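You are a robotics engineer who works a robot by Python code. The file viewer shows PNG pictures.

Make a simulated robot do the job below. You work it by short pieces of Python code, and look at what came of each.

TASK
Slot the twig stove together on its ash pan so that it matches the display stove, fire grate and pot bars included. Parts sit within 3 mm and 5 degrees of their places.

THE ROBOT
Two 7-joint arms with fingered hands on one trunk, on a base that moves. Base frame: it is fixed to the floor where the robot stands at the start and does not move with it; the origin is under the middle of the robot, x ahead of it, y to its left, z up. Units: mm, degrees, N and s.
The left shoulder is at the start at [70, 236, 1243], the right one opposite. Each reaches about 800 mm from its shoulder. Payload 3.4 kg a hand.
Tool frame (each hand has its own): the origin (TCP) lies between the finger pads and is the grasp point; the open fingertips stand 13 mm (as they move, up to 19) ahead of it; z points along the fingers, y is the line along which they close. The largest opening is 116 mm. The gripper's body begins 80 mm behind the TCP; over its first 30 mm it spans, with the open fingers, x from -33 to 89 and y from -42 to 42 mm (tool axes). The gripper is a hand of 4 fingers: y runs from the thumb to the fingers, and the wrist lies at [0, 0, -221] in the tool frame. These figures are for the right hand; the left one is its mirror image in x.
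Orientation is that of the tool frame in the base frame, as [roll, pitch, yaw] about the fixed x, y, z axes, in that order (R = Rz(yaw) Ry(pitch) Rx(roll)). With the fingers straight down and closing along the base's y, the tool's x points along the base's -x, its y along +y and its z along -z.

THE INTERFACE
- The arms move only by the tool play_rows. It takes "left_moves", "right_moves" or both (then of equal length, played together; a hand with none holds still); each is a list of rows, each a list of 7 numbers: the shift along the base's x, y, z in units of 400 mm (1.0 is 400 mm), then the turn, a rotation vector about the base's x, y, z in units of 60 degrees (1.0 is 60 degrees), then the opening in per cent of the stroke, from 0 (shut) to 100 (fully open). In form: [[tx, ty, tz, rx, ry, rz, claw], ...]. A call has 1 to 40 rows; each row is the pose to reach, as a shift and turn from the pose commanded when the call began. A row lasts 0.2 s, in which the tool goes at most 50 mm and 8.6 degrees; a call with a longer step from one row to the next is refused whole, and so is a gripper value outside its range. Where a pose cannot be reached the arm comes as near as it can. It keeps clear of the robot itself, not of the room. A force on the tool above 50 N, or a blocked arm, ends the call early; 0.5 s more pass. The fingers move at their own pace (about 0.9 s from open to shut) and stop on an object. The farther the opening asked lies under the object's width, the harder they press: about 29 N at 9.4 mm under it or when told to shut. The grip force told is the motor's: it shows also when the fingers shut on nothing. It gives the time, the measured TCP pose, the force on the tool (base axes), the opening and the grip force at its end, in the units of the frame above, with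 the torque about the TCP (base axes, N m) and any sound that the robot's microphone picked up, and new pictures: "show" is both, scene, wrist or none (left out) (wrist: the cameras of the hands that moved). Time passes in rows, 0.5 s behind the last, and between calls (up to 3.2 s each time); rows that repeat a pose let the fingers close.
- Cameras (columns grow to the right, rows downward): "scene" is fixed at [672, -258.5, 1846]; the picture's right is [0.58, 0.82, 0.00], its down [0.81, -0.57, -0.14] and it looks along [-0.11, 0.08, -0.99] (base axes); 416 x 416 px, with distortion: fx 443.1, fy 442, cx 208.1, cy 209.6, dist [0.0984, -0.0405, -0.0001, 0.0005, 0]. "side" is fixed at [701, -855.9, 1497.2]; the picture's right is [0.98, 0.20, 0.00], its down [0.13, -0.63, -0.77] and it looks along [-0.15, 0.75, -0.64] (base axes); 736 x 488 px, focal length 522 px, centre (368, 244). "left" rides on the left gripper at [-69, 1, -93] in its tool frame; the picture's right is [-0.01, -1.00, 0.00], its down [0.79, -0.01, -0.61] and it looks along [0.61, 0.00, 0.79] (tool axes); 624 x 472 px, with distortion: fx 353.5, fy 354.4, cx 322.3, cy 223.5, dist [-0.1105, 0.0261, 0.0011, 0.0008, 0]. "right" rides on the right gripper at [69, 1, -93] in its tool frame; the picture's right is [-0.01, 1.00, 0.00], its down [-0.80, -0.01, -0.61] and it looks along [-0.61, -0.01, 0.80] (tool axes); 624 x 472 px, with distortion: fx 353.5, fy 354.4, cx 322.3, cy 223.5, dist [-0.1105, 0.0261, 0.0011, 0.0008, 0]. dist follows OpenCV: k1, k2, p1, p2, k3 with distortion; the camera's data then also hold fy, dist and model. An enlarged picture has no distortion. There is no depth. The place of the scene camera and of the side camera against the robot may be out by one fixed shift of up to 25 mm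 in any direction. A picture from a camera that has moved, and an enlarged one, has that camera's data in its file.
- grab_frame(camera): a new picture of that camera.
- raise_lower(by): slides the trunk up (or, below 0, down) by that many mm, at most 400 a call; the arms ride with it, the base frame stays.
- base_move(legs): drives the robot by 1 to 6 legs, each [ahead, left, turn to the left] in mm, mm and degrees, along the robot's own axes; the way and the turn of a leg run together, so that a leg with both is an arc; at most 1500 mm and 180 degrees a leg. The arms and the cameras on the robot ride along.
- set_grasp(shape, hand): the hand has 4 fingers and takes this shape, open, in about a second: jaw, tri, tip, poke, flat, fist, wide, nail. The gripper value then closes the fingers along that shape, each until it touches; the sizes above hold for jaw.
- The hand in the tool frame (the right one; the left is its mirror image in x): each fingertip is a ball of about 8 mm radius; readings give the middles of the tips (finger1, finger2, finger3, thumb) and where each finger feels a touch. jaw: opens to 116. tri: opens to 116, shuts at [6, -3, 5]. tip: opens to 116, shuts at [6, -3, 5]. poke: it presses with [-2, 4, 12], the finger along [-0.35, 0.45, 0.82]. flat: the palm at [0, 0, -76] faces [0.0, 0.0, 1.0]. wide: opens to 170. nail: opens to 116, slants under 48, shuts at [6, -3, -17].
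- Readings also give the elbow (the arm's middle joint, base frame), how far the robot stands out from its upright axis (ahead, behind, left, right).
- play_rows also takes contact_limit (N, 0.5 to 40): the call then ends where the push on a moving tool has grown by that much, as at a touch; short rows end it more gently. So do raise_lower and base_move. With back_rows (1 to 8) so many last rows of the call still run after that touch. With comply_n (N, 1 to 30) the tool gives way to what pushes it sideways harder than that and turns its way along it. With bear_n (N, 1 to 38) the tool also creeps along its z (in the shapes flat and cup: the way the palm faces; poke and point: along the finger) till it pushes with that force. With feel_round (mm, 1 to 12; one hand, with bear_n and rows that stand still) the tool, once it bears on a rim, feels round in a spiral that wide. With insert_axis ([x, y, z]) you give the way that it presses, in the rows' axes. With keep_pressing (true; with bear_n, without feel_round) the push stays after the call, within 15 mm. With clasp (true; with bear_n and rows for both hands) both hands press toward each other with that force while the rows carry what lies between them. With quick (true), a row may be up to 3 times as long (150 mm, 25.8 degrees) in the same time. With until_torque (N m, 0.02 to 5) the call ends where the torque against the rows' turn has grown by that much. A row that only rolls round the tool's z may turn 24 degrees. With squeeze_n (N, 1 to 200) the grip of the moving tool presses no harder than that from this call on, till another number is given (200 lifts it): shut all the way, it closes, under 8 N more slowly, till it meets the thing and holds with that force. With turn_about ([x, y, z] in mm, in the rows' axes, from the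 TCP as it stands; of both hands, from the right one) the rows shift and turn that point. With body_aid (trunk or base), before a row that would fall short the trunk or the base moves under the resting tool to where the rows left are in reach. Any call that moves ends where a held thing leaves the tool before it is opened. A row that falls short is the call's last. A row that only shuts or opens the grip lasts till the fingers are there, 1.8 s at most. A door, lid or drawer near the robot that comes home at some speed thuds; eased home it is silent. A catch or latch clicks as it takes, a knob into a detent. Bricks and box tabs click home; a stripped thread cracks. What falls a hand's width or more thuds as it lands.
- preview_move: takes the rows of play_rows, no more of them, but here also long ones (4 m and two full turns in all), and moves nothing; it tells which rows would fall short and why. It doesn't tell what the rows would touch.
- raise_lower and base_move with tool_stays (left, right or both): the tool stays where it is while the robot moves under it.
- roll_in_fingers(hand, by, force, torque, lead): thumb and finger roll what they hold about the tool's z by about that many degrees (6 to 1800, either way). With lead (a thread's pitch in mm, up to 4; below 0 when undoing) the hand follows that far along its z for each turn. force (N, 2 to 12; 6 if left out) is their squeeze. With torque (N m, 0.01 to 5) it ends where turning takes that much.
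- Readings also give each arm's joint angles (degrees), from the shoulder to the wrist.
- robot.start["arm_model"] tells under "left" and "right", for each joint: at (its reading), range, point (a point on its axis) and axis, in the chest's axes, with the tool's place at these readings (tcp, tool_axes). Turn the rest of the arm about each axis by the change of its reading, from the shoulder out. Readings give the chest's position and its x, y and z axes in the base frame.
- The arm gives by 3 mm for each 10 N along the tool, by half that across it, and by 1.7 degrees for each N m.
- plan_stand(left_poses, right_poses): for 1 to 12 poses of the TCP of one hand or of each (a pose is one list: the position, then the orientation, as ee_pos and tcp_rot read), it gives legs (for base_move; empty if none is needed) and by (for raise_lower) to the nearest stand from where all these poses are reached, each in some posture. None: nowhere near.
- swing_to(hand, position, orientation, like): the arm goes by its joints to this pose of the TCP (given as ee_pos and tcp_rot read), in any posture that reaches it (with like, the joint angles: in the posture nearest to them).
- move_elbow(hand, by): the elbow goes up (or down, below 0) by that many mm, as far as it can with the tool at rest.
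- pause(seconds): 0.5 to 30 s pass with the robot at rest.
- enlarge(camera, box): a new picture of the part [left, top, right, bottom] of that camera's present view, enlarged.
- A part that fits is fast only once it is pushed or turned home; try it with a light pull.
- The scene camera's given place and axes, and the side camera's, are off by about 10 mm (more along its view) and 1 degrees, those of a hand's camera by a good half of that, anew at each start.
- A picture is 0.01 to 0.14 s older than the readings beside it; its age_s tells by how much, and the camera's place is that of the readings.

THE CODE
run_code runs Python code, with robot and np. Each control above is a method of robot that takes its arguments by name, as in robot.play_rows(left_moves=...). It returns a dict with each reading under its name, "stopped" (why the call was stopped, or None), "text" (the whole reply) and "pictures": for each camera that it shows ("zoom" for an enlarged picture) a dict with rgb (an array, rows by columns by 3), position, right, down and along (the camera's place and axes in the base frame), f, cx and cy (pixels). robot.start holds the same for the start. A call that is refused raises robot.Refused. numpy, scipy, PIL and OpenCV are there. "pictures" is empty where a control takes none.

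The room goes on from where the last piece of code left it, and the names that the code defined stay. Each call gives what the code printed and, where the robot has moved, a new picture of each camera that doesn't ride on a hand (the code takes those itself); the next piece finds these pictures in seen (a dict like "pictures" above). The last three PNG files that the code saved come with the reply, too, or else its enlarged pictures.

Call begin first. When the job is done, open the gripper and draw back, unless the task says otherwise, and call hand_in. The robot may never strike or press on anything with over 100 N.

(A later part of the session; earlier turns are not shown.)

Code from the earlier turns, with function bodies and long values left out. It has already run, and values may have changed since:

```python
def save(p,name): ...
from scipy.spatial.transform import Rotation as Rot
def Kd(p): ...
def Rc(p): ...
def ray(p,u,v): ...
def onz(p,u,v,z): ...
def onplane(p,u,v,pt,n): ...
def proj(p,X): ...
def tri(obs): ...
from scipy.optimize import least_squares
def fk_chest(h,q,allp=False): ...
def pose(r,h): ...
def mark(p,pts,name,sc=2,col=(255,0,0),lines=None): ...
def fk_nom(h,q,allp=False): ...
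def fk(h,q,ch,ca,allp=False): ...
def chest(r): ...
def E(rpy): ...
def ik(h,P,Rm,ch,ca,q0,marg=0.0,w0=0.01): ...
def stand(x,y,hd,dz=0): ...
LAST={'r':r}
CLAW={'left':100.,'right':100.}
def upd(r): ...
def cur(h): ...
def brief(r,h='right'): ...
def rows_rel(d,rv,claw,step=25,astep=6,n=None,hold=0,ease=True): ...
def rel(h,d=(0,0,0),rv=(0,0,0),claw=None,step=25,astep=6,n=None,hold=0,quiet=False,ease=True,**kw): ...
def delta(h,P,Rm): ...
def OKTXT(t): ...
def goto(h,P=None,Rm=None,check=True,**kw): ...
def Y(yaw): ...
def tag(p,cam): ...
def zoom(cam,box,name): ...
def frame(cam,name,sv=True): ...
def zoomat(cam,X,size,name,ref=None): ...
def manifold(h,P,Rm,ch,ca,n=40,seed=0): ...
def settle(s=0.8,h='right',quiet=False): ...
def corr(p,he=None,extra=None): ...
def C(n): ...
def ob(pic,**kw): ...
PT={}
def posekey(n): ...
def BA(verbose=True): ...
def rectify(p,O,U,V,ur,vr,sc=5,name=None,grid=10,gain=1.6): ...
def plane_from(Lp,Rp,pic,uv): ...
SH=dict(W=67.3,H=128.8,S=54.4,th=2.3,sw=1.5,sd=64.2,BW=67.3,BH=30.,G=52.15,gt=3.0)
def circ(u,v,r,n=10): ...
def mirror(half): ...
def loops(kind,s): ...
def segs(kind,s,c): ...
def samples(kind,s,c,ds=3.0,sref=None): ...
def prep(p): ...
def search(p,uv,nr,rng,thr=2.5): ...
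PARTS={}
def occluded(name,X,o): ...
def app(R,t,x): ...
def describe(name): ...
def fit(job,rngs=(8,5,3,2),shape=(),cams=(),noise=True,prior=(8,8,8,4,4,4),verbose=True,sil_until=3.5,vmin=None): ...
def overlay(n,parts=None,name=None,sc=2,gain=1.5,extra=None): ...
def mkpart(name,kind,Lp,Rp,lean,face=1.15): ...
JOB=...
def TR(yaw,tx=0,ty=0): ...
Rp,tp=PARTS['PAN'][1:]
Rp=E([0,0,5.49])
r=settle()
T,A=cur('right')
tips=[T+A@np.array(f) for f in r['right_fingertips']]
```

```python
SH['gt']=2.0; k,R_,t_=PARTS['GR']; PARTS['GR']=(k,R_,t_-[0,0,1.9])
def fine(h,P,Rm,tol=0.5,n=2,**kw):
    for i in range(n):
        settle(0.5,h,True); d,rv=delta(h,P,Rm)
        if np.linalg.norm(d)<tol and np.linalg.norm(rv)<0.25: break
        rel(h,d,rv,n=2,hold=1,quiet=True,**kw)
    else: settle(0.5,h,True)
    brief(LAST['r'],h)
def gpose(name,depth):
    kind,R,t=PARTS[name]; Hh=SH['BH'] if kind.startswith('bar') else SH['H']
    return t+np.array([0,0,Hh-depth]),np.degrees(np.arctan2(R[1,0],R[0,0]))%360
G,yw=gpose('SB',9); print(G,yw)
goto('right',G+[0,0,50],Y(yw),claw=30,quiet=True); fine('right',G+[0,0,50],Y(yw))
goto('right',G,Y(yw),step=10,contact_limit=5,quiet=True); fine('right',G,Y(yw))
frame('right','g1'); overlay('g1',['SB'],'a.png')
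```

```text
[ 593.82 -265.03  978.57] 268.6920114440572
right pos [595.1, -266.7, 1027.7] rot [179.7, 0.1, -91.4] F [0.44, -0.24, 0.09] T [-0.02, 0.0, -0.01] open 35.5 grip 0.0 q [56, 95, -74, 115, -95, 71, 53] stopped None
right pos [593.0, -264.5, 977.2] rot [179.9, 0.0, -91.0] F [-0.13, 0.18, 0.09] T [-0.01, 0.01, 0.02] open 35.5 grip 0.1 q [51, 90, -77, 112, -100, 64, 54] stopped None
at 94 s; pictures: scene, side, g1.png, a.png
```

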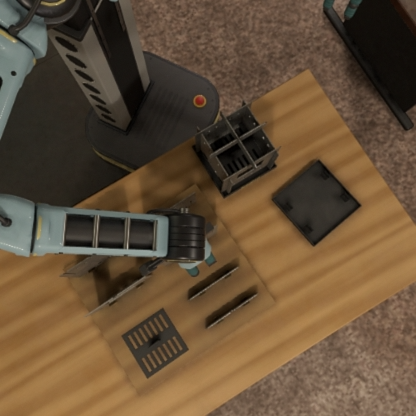

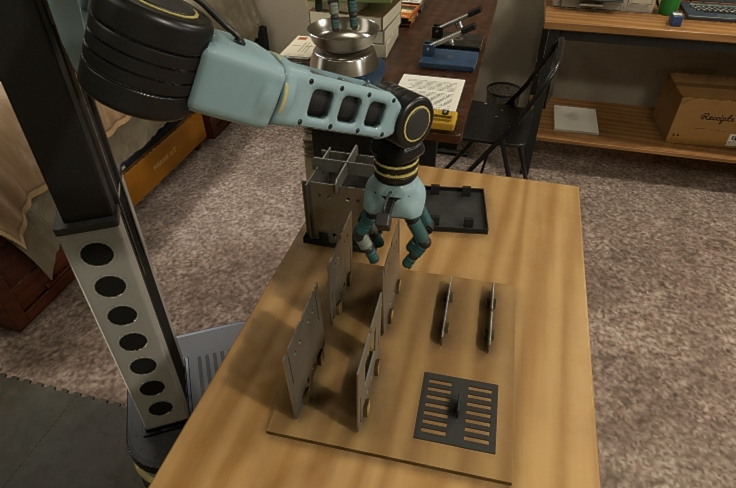

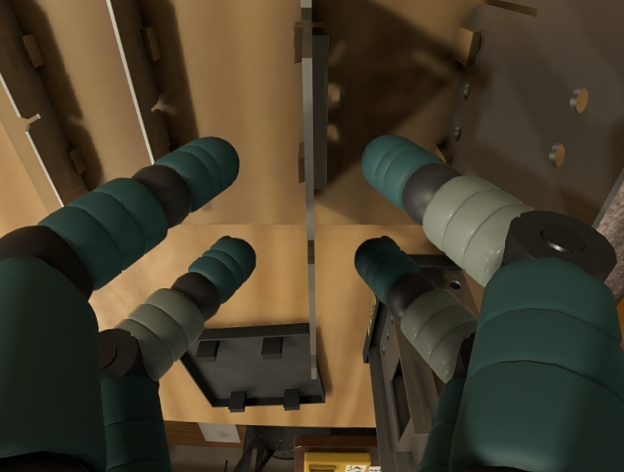

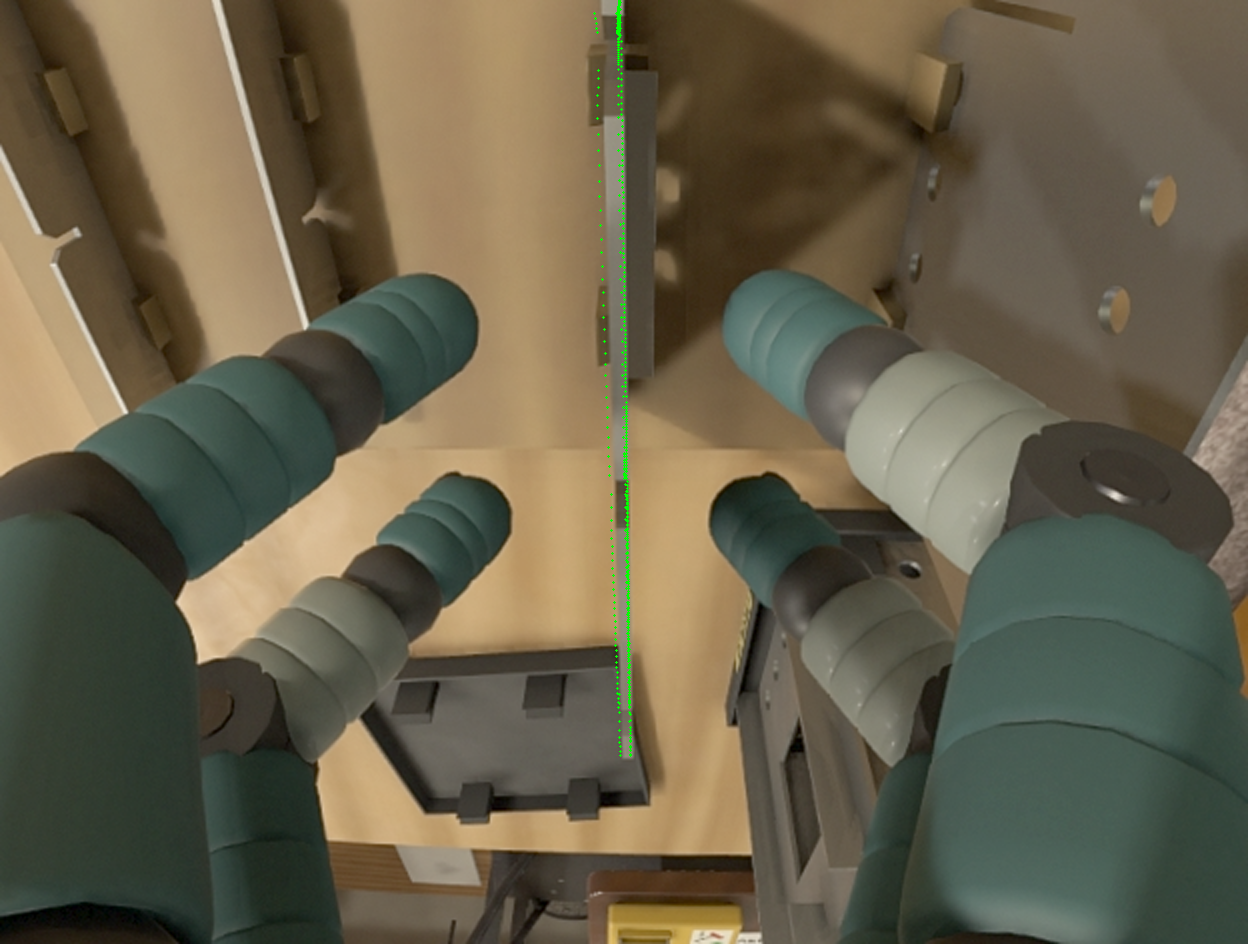

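```python
def grip(h,to,n=6,hold=3,**kw):
    c0=CLAW[h]; rows=[[0,0,0,0,0,0,float(c)] for c in list(np.linspace(c0,to,n+1)[1:])+[to]*hold]
    CLAW[h]=float(to); r=upd(robot.play_rows(**{h+'_moves':rows},**kw)); brief(r,h); print('  tips',r[h+'_fingertips']); return r
grip('right',0)
r=rel('right',[0,0,30],step=4,hold=2)
print(r['text'])
frame('right','g2')
```

```text
right pos [592.2, -264.8, 976.1] rot [179.9, 0.1, -91.1] F [-0.01, 0.14, -0.16] T [0.06, 0.0, -0.02] open 11.0 grip 29.1 q [51, 91, -77, 112, -100, 64, 54] stopped None
   > right_touch: [[19.3, 0.0, 1.7], [-19.3, -0.4, 1.3], [-18.9, -2.2, 2.5], [18.8, -2.1, 0.6]]
  tips [[19.2, 5.4, 0.6], [-18.8, 5.3, 0.6], [-19.3, -6.2, 2.3], [18.6, -7.6, 1.1]]
right pos [593.4, -265.2, 1009.5] rot [179.9, 0.0, -91.0] F [0.16, -0.12, -2.53] T [0.02, 0.02, -0.03] open 11.0 grip 29.4 q [53, 93, -75, 115, -97, 68, 54] stopped None
   > right_touch: [[19.0, -0.5, 1.3], [-19.0, -0.1, 0.7], [-18.7, -1.7, 2.0], [18.8, -2.1, 1.0]]
clock: 100.1
left_ee_pos: [393.1, 214.0, 1168.2]
left_tcp_rot: [179.7, 0.4, -150.0]
left_wrist_force: [0.1, -0.2, 0.5]
left_mean force: [0.17, 0.4, -0.04]
left_torque: [0.0, 0.01, 0.0]
left_opening: 115.9
left_grip_force: 0.0
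left_shape: jaw
left_fingertips: [[-18.7, 66.5, 4.9], [19.2, 66.0, 4.4], [19.2, -65.6, 5.2], [-18.9, -65.3, 5.5]]
left_joint angles: [95.9, 35.0, -86.2, 109.2, -84.9, 95.7, -15.6]
left_elbow: [139.1, 374.9, 1368.7]
right_ee_pos: [593.4, -265.2, 1009.5]
right_tcp_rot: [179.9, 0.0, -91.0]
right_wrist_force: [-0.5, -0.4, -2.8]
right_mean force: [0.16, -0.12, -2.53]
right_torque: [0.02, 0.02, -0.03]
right_opening: 11.0
right_grip_force: 29.4
right_shape: jaw
right_fingertips: [[19.2, 5.4, 0.6], [-18.8, 5.3, 0.6], [-19.3, -6.2, 2.3], [18.6, -7.6, 1.1]]
right_touch: [[19.0, -0.5, 1.3], [-19.0, -0.1, 0.7], [-18.7, -1.7, 2.0], [18.8, -2.1, 1.0]]
right_joint angles: [53.1, 93.4, -74.7, 114.6, -97.0, 68.3, 53.8]
right_elbow: [383.3, -500.1, 1341.7]
right joints allow a turn about the tool's z of: [110.0, -220.0]
trunk travel left (down, up): [-849.0, 91.0]
robot x, y, heading: [54.0, -100.8, 30.3]
stands out: [544.0, 262.0, 446.0, 555.0]
chest position: [74.6, -71.7, 1344.1]
chest axes: [[0.8656, 0.5003, -0.023], [-0.5006, 0.8656, -0.0119], [0.014, 0.0218, 0.9997]]
at 100 s; pictures: scene, side, g2.png
```

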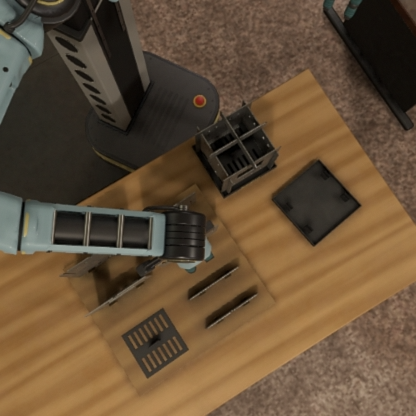

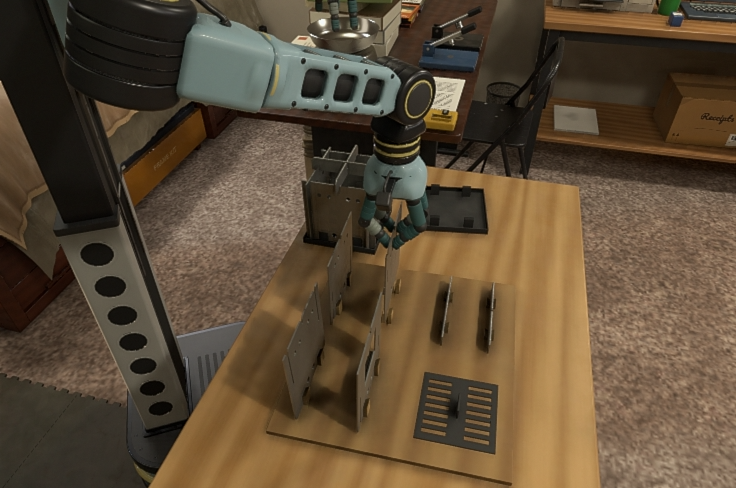

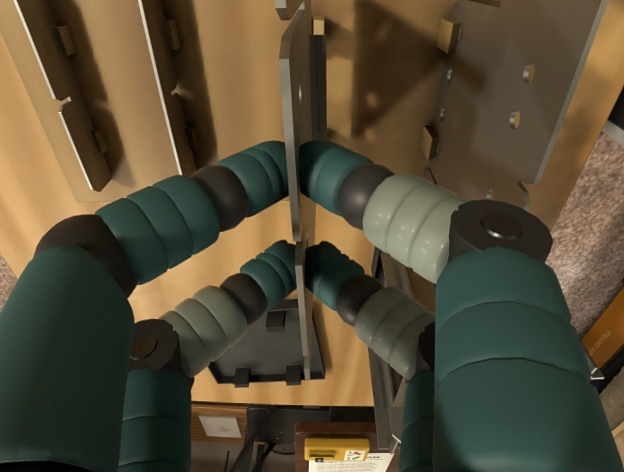

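```python
PANc=PARTS['PAN'][2].copy(); PYAW=5.5; RP=E([0,0,PYAW]); ZF=849.0
def panpt(u,v,z): return np.r_[(PANc+RP@np.array([u,v,0]))[:2],z]
T,A=cur('right'); kind,R_,t_=PARTS['SB']
HELD={'name':'SB','R':Y(268.9).T@E([0,0,268.7]),'t':Y(268.9).T@(t_-np.array([593.0,-264.8,977.5]))}
def sync():
    T,A=cur('right'); n=HELD['name']; PARTS[n]=(PARTS[n][0],A@HELD['R'],T+A@HELD['t'])
def unsync():
    T,A=cur('right'); k,R_,t_=PARTS[HELD['name']]; HELD['R']=A.T@R_; HELD['t']=A.T@(t_-T)
    print('in hand t',HELD['t'],'axes',HELD['R'].round(3).tolist())
goto('right',[594,-265,1135],None,step=20,quiet=True)
goto('right',[675,-100,1135],Y(320),step=20,astep=5,quiet=True)
goto('right',panpt(0,54.5,1135),Y(365.5),step=20,astep=5,quiet=True)
goto('right',panpt(0,54.5,1040),Y(365.5),step=15,quiet=True); settle(1.0)
sync(); frame('right','h1'); zoomat('side',panpt(0,54.5,950),230,'h1s'); overlay('h1',['SB','PAN'],'a.png'); overlay('h1s',['SB','PAN'],'b.png')
```

```text
right pos [661.4, 82.6, 1040.8] rot [-180.0, -0.1, 5.6] F [-0.17, 0.2, -2.75] T [-0.02, -0.01, 0.01] open 10.7 grip 28.7 q [75, 24, -77, 62, -106, 88, -29] stopped None
   > right_touch: [[18.3, -1.9, 1.0], [-18.2, -0.5, 0.5], [-18.4, -2.7, 0.7], [18.8, -3.2, 0.6]]
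at 113 s; pictures: scene, side, h1s.png, a.png, b.png
```

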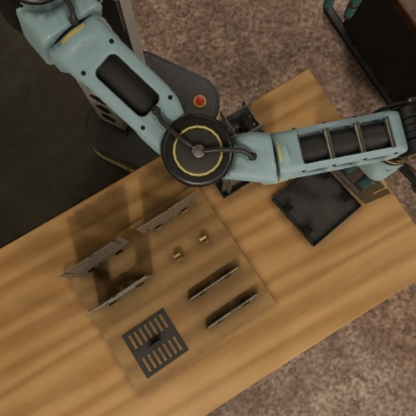

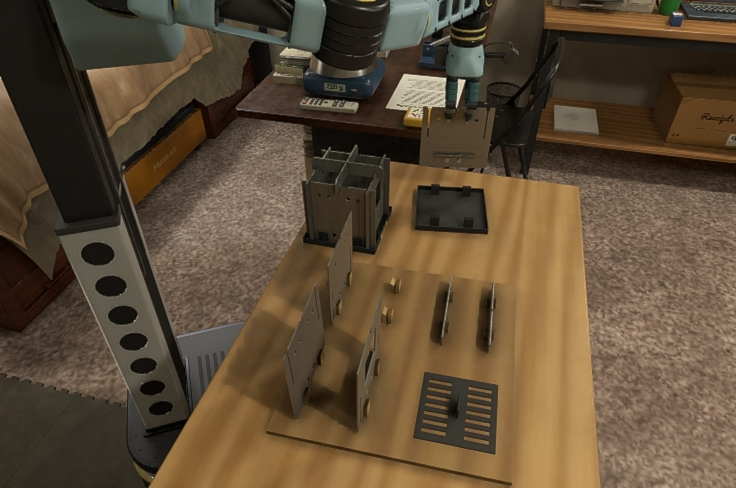

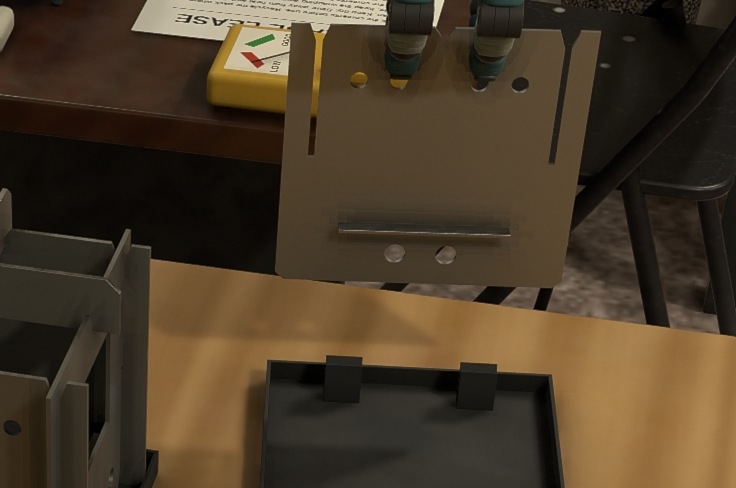

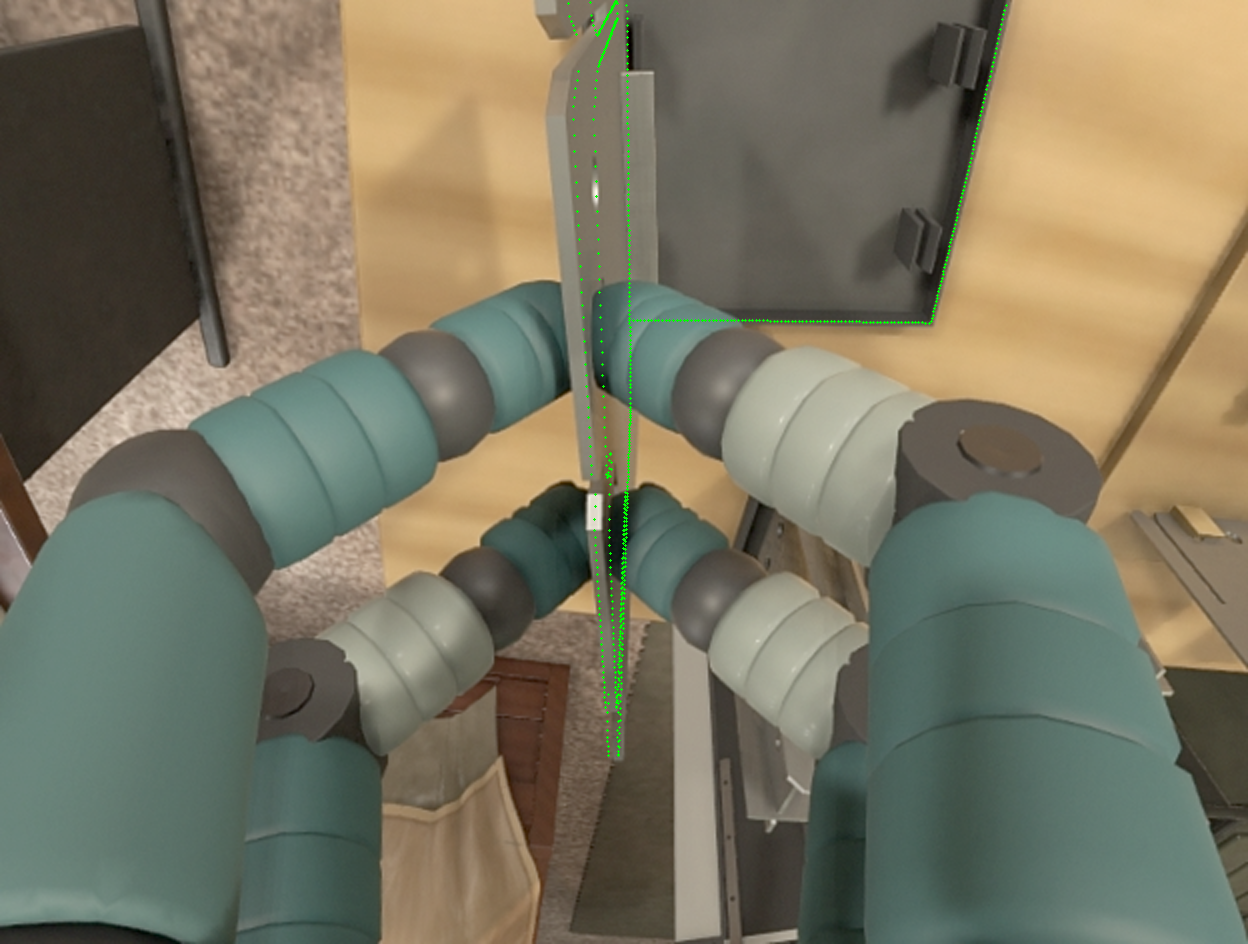

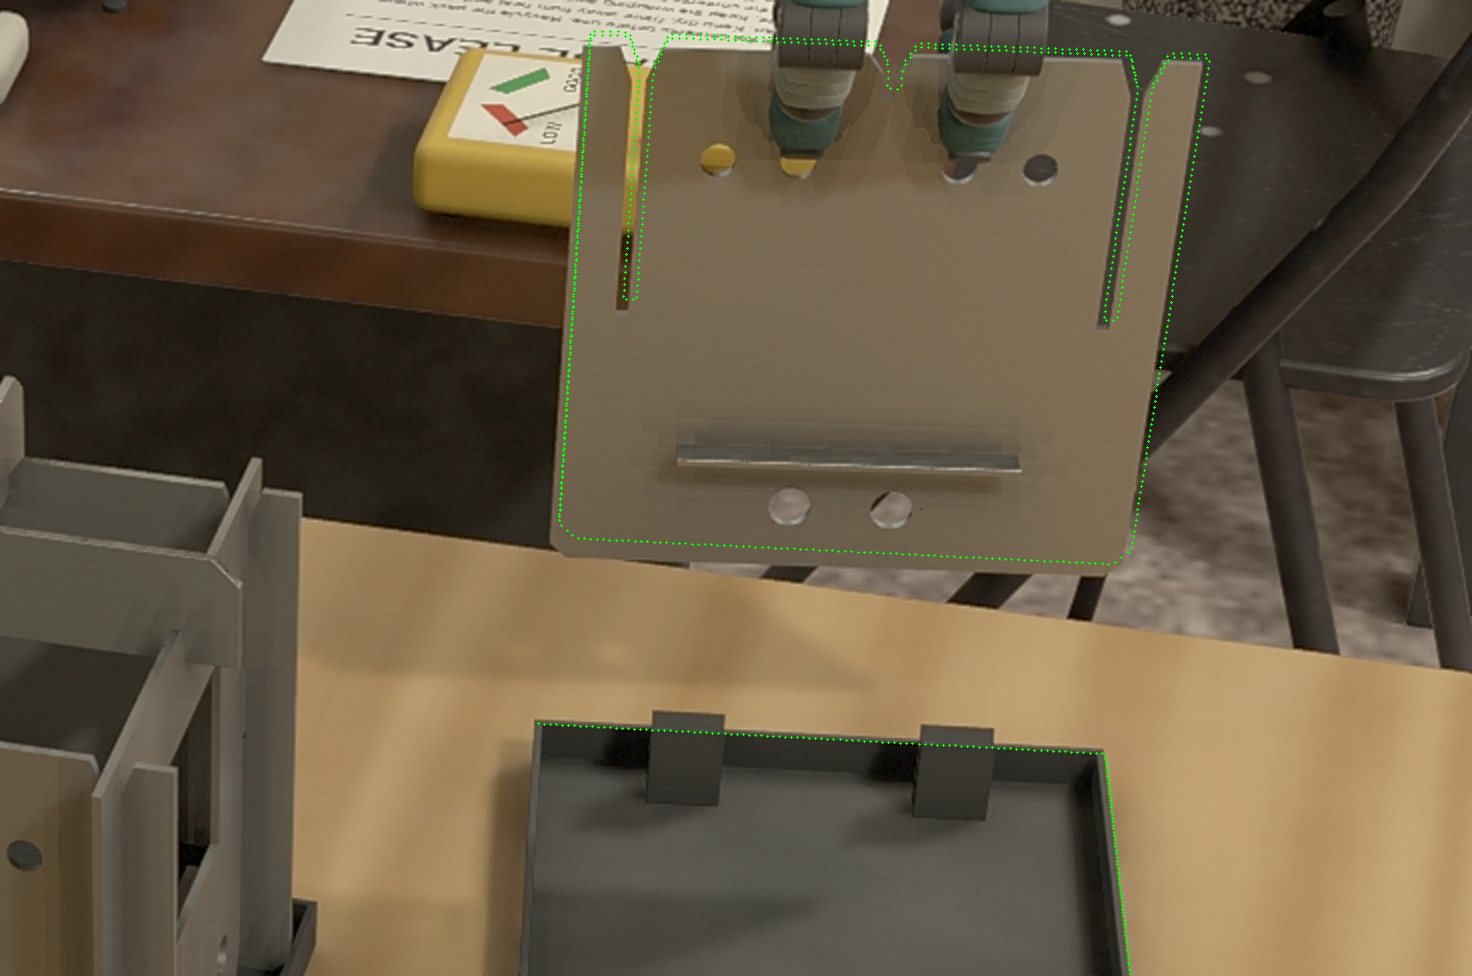

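```python
def nudge(name,d=(0,0,0),rv=(0,0,0)):
    k,R_,t_=PARTS[name]; PARTS[name]=(k,)+app(R_,t_,np.r_[d,rv])
nudge('SB',[-1.2,1,-3.5])
zoom('right',[190,0,450,200],'h1z')
fit({'SB':['h1s']},rngs=(10,6),noise=False,prior=(5,1,5,.5,2,1))
fit({'SB':['h1s','h1','h1z']},rngs=(14,10,6,4,3,2),noise=False)
unsync(); overlay('h1z',['SB','PAN'],'a.png'); overlay('h1s',['SB','PAN'],'b.png')
```

```text
SB bottom [660.39  80.08 919.52] top [ 660.08   82.69 1048.36] yaw 6.80 lean(to +n) 1.17 roll(u up) -0.00
    sd [0.09 0.75 0.42 0.19 0.11 0.32] [('h1s', 161, 0.49)]
SB bottom [659.99  80.33 919.44] top [ 660.3    82.83 1048.29] yaw 7.19 lean(to +n) 1.09 roll(u up) -0.27
    sd [0.08 0.12 0.13 0.08 0.08 0.08] [('h1s', 306, 0.52), ('h1', 95, 0.61), ('h1z', 30, 0.53)]
in hand t [ -1.83   2.12 121.35] axes [[1.0, -0.028, 0.006], [-0.028, -0.999, -0.019], [0.006, 0.019, -1.0]]
at 113 s; pictures: h1z.png, a.png, b.png
```

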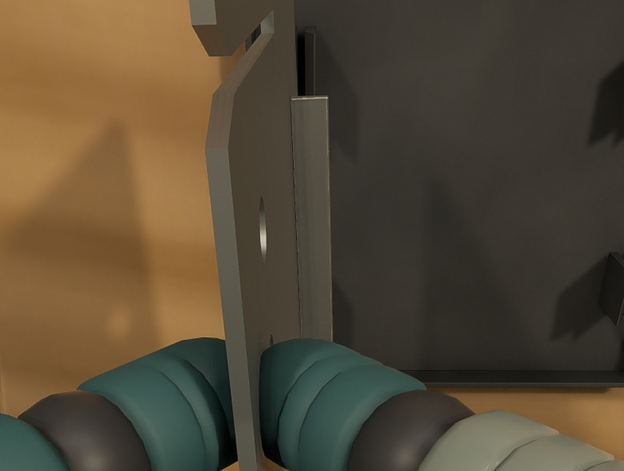

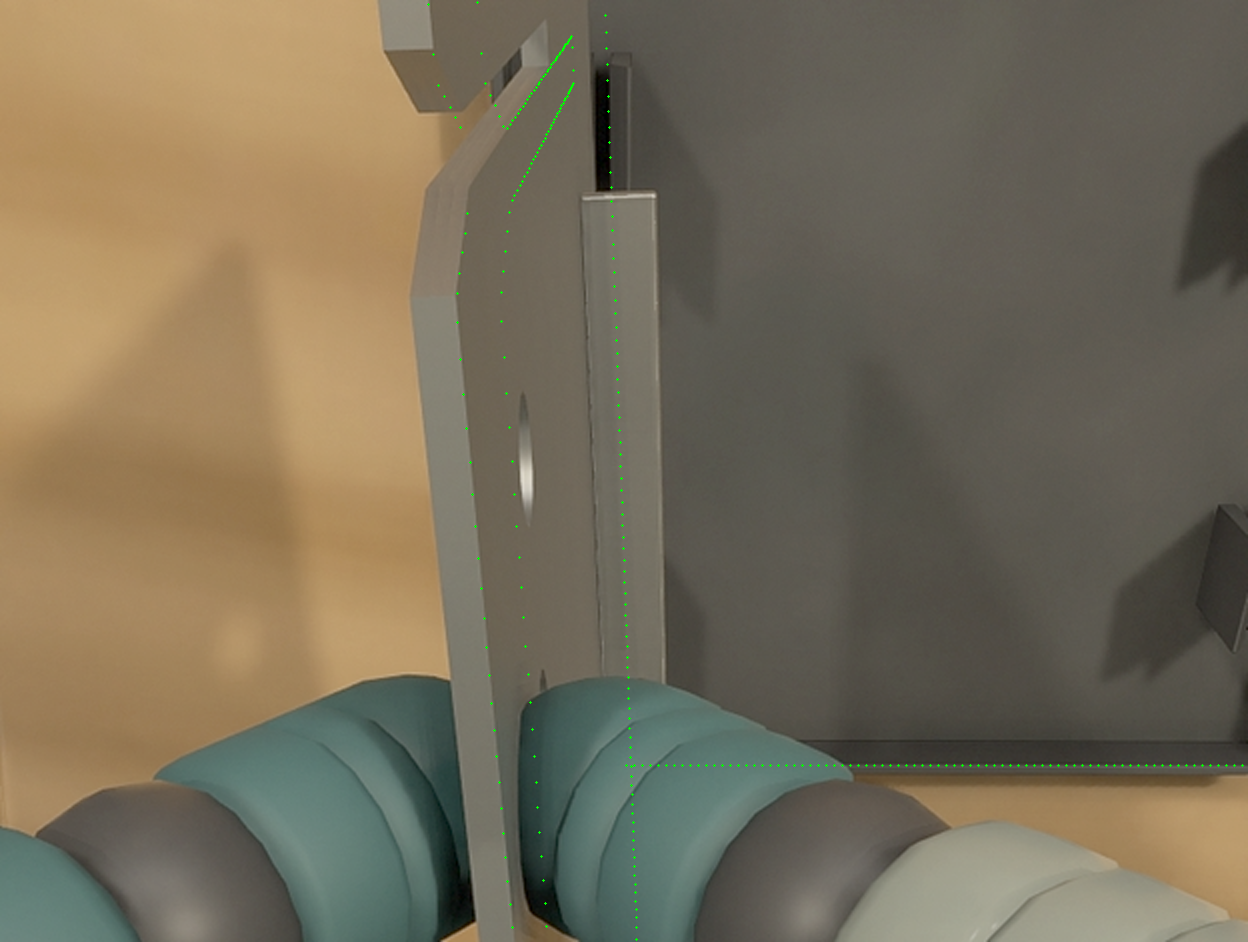

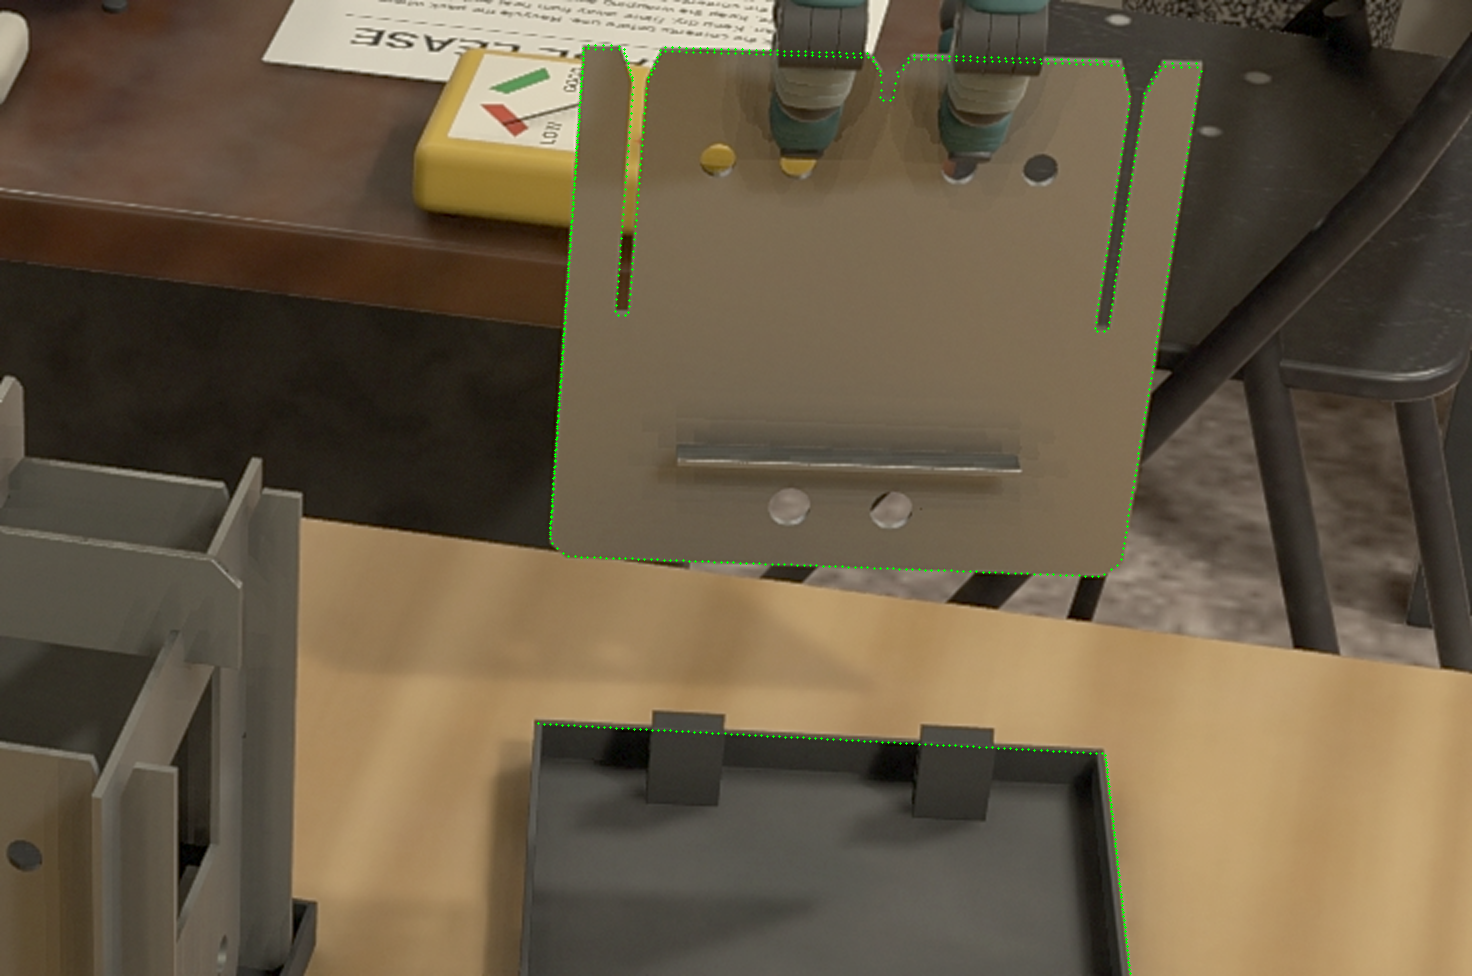

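```python
def pfit(name,cons,prior=(5,5,5,3,3,3)):
    kind,R0,t0=PARTS[name]
    def f(x):
        R_,t_=app(R0,t0,x); res=[]
        for pic,loc,uv in cons:
            loc=np.array(loc,float); q=proj(C(pic),np.atleast_2d(loc)@R_.T+t_)
            if len(q)==1: res+=list(q[0]-uv)
            else:
                d=q[1]-q[0]; d/=np.linalg.norm(d); e=np.array(uv)-q[0]; res.append(d[0]*e[1]-d[1]*e[0])
        return np.r_[res,x/np.array(prior)]
    s=least_squares(f,np.zeros(6)); PARTS[name]=(kind,)+app(R0,t0,s.x); print('res',s.fun[:-6].round(1)); describe(name)
H_,W_,S_=SH['H'],SH['W'],SH['S']
pfit('SB',[('h1z',(S_-4.3,1,H_),(206,148)),('h1z',(S_-4.3,-1,H_),(229,147)),('h1z',(S_+4.3,1,H_),(192,25.5)),('h1z',[(40,-1,0),(60,-1,0)],(295,30)),('h1',(-W_,0,H_),(309,379.5)),
  ('h1s',(-W_,-1,H_),(291.5,23.5)),('h1s',(W_,-1,H_),(601,31.5)),('h1s',[(-40,-1,0),(40,-1,0)],(300,278.5)),('h1s',[(-40,-1,0),(40,-1,0)],(540,287))])
fit({'SB':['h1s','h1','h1z']},rngs=(4,3,2),noise=False)
unsync(); overlay('h1z',['SB','PAN'],'a.png'); overlay('h1s',['SB','PAN'],'b.png')
```

```text
res [-0.3 -2.8 -0.8 -2.6  1.   5.3 -1.1  1.6 -3.4  1.8 -2.2  0.5 -0.9  2.4
  2.2]
SB bottom [660.21  81.55 920.07] top [ 660.8    84.35 1048.91] yaw 7.61 lean(to +n) 1.20 roll(u up) -0.43
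SB bottom [659.79  82.09 918.39] top [ 660.51   84.97 1047.23] yaw 7.32 lean(to +n) 1.23 roll(u up) -0.48
    sd [0.1  0.1  0.13 0.06 0.09 0.07] [('h1s', 307, 0.84), ('h1', 143, 0.45), ('h1z', 53, 0.81)]
in hand t [ -1.86   0.35 122.41] axes [[0.999, -0.03, 0.009], [-0.03, -0.999, -0.022], [0.01, 0.021, -1.0]]
at 113 s; pictures: a.png, b.png
```

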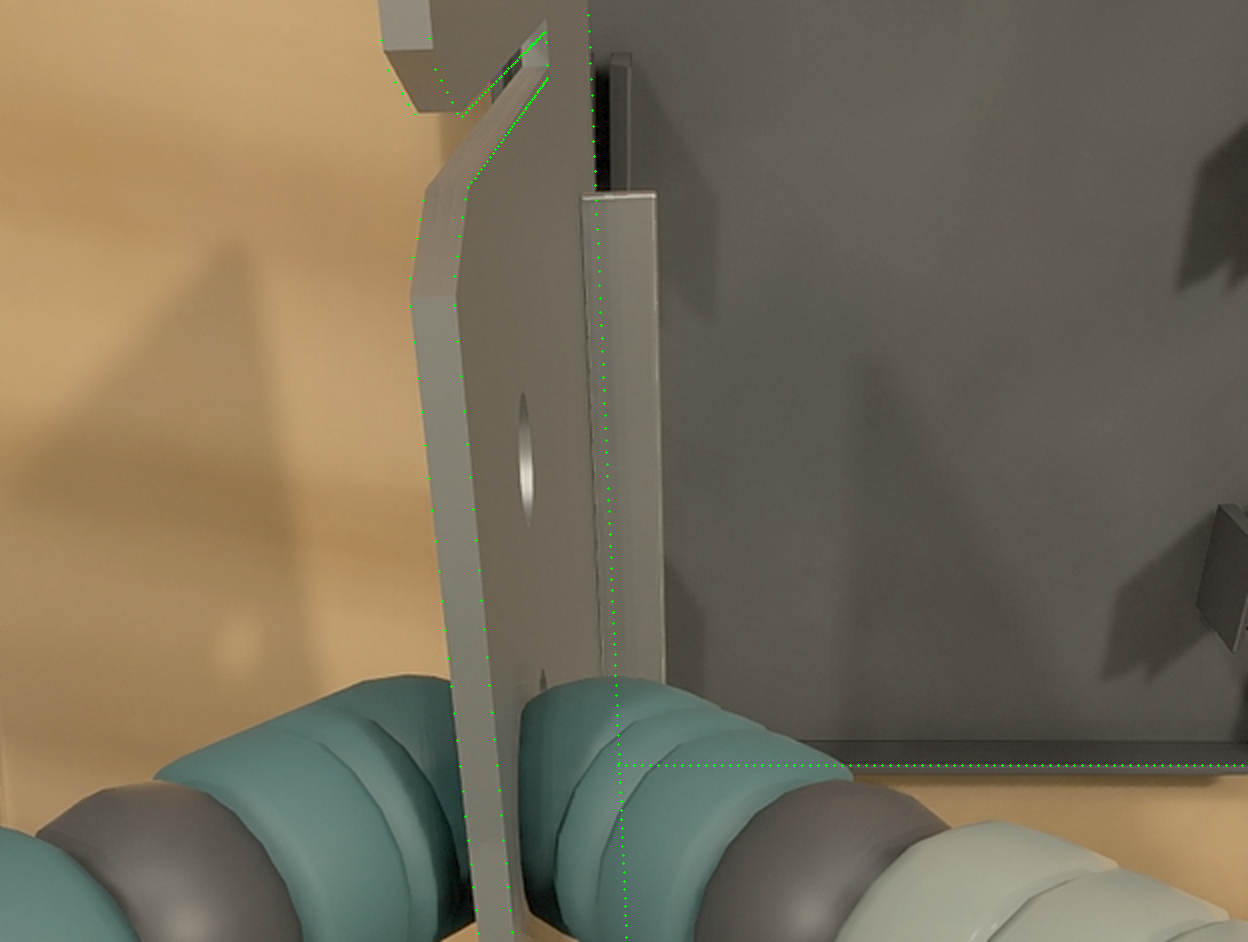

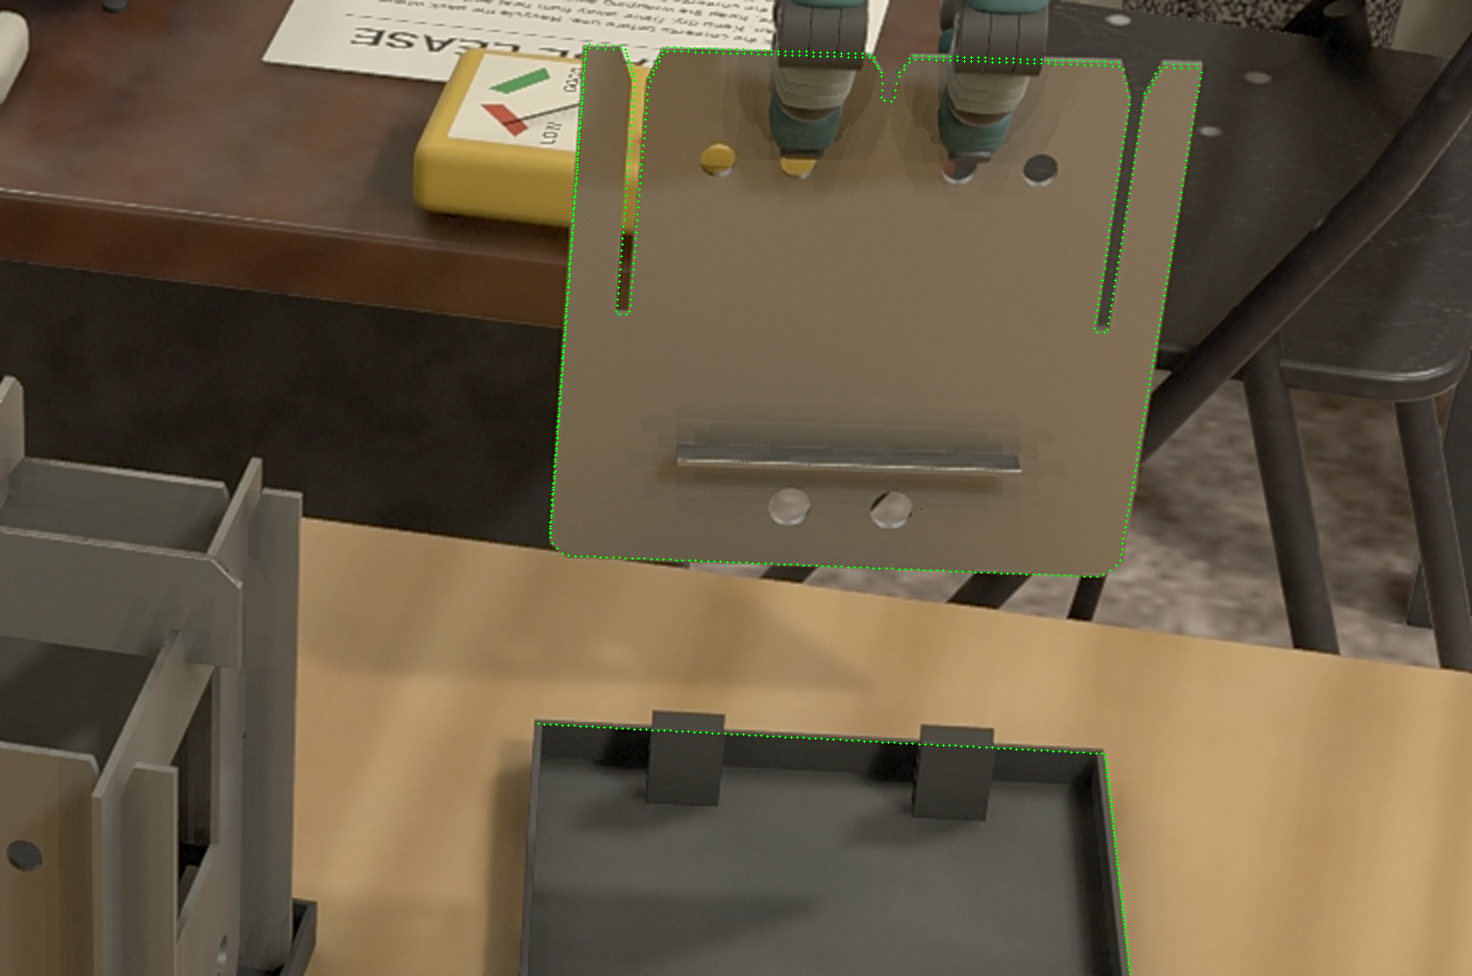

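```python
def toolfor(Rp_,tp_):
    A=Rp_@HELD['R'].T; return tp_-A@HELD['t'],A
def relpan(name):
    k,R_,t_=PARTS[name]; q=(t_-PANc)@RP; q[2]=t_[2]-ZF; Rl=RP.T@R_; Hh={'grate':0}.get(k,SH['BH'] if k.startswith('bar') else SH['H'])
    print(name,'in pan: bottom',q,'top',q+Rl[:,2]*Hh,'yaw %.2f'%np.degrees(np.arctan2(Rl[1,0],Rl[0,0])),'up',np.degrees(Rl[:2,2]))
P_,A_=toolfor(RP,panpt(0,54.55,882)); print(P_,Rot.from_matrix(A_).as_euler('xyz',degrees=True))
goto('right',P_,A_,step=8,quiet=True)
for i in range(4):
    r=settle(0.6,quiet=True); print(*delta('right',P_,A_)); 
sync(); relpan('SB')
```

```text
[ 663.51   80.08 1004.4 ] [-178.76   -0.54    3.77]
[-1.19  0.28  1.3 ] [-0.25 -0.06 -0.33]
[-1.19  0.18  1.3 ] [-0.25 -0.06 -0.33]
[-1.19  0.28  1.3 ] [-0.25 -0.06 -0.33]
[-1.19  0.18  1.3 ] [-0.25 -0.06 -0.33]
SB in pan: bottom [ 1.08 54.8  31.71] top [  1.15  54.22 160.58] yaw 0.33 up [ 0.03 -0.26]
at 118 s; pictures: scene, side
```

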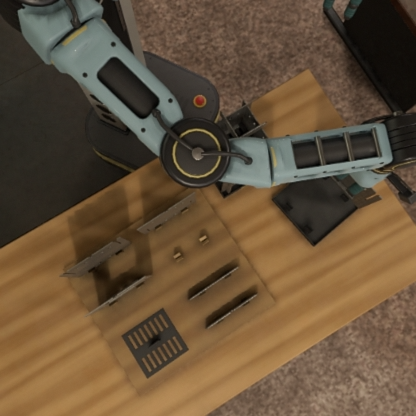

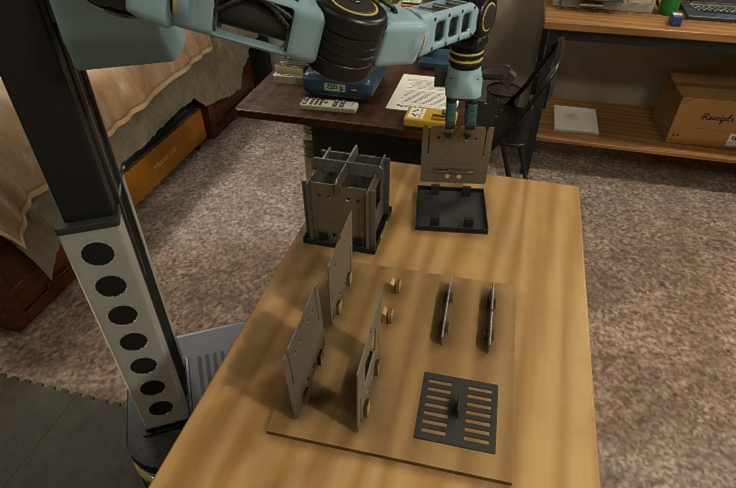

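```python
def fine(h,P,Rm,tol=0.45,atol=0.2,n=4,g=0.7,zw=0.3,quiet=False):
    for i in range(n+1):
        d,rv=delta(h,P,Rm)
        if not quiet: print('   err',d,rv)
        if (np.linalg.norm(d*[1,1,zw])<tol and np.linalg.norm(rv)<atol) or i==n: break
        rel(h,d*g,rv*g,n=2,hold=2,quiet=True)
fine('right',P_,A_); settle(0.5); sync(); relpan('SB')
def look(name,tag_,X,size=200,box=[190,0,450,200],dofit=True,rngs=(4,3,2),extra=(),show=('z','s')):
    frame('right',tag_,False); zoom('right',box,tag_+'z'); zoomat('side',X,size,tag_+'s')
    if dofit: fit({name:[tag_,tag_+'z',tag_+'s']+list(extra)},rngs=rngs,noise=False,prior=(3,3,3,2,2,2)); relpan(name)
    for s in show: overlay(tag_+s,[k for k in PARTS if k==name or k=='PAN' or k in PLACED],'o'+s+'.png')
PLACED=[]
look('SB','h2',panpt(0,54.5,935),170); unsync()
```

```text
err [-1.19  0.18  1.3 ] [-0.25 -0.06 -0.33]
   err [-1.69  2.18 -0.4 ] [ 0.05 -0.14  0.07]
   err [ 0.71 -0.22  0.1 ] [ 0.05 -0.14  0.07]
   err [ 0.71 -0.32 -0.  ] [ 0.05 -0.14  0.07]
   err [-1.79 -0.02  0.1 ] [ 0.03  0.26 -0.33]
right pos [665.7, 79.1, 1003.4] rot [-178.8, -0.8, 4.0] F [0.16, 0.16, -2.76] T [-0.01, 0.02, -0.02] open 10.6 grip 29.1 q [72, 24, -78, 60, -107, 83, -28] stopped None
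   > right_touch: [[18.1, -1.6, 1.1], [-19.1, -0.6, 1.5], [-17.3, -2.3, 1.3], [19.1, -2.6, 0.8]]
SB in pan: bottom [ 2.62 53.25 32.  ] top [  2.04  53.37 160.87] yaw 0.23 up [-0.26  0.05]
SB bottom [664.41  82.56 881.64] top [ 662.8    80.91 1010.49] yaw 5.28 lean(to +n) -0.66 roll(u up) 0.78
    sd [0.08 0.09 0.13 0.06 0.09 0.08] [('h2', 105, 0.47), ('h2z', 28, 0.43), ('h2s', 233, 0.61)]
SB in pan: bottom [ 1.77 54.6  32.64] top [  0.01  53.12 161.49] yaw -0.22 up [-0.78 -0.66]
in hand t [ -2.74  -0.99 121.78] axes [[1.0, -0.022, 0.001], [-0.022, -1.0, -0.009], [0.001, 0.009, -1.0]]
at 122 s; pictures: scene, side, h2s.png, oz.png, os.png
```

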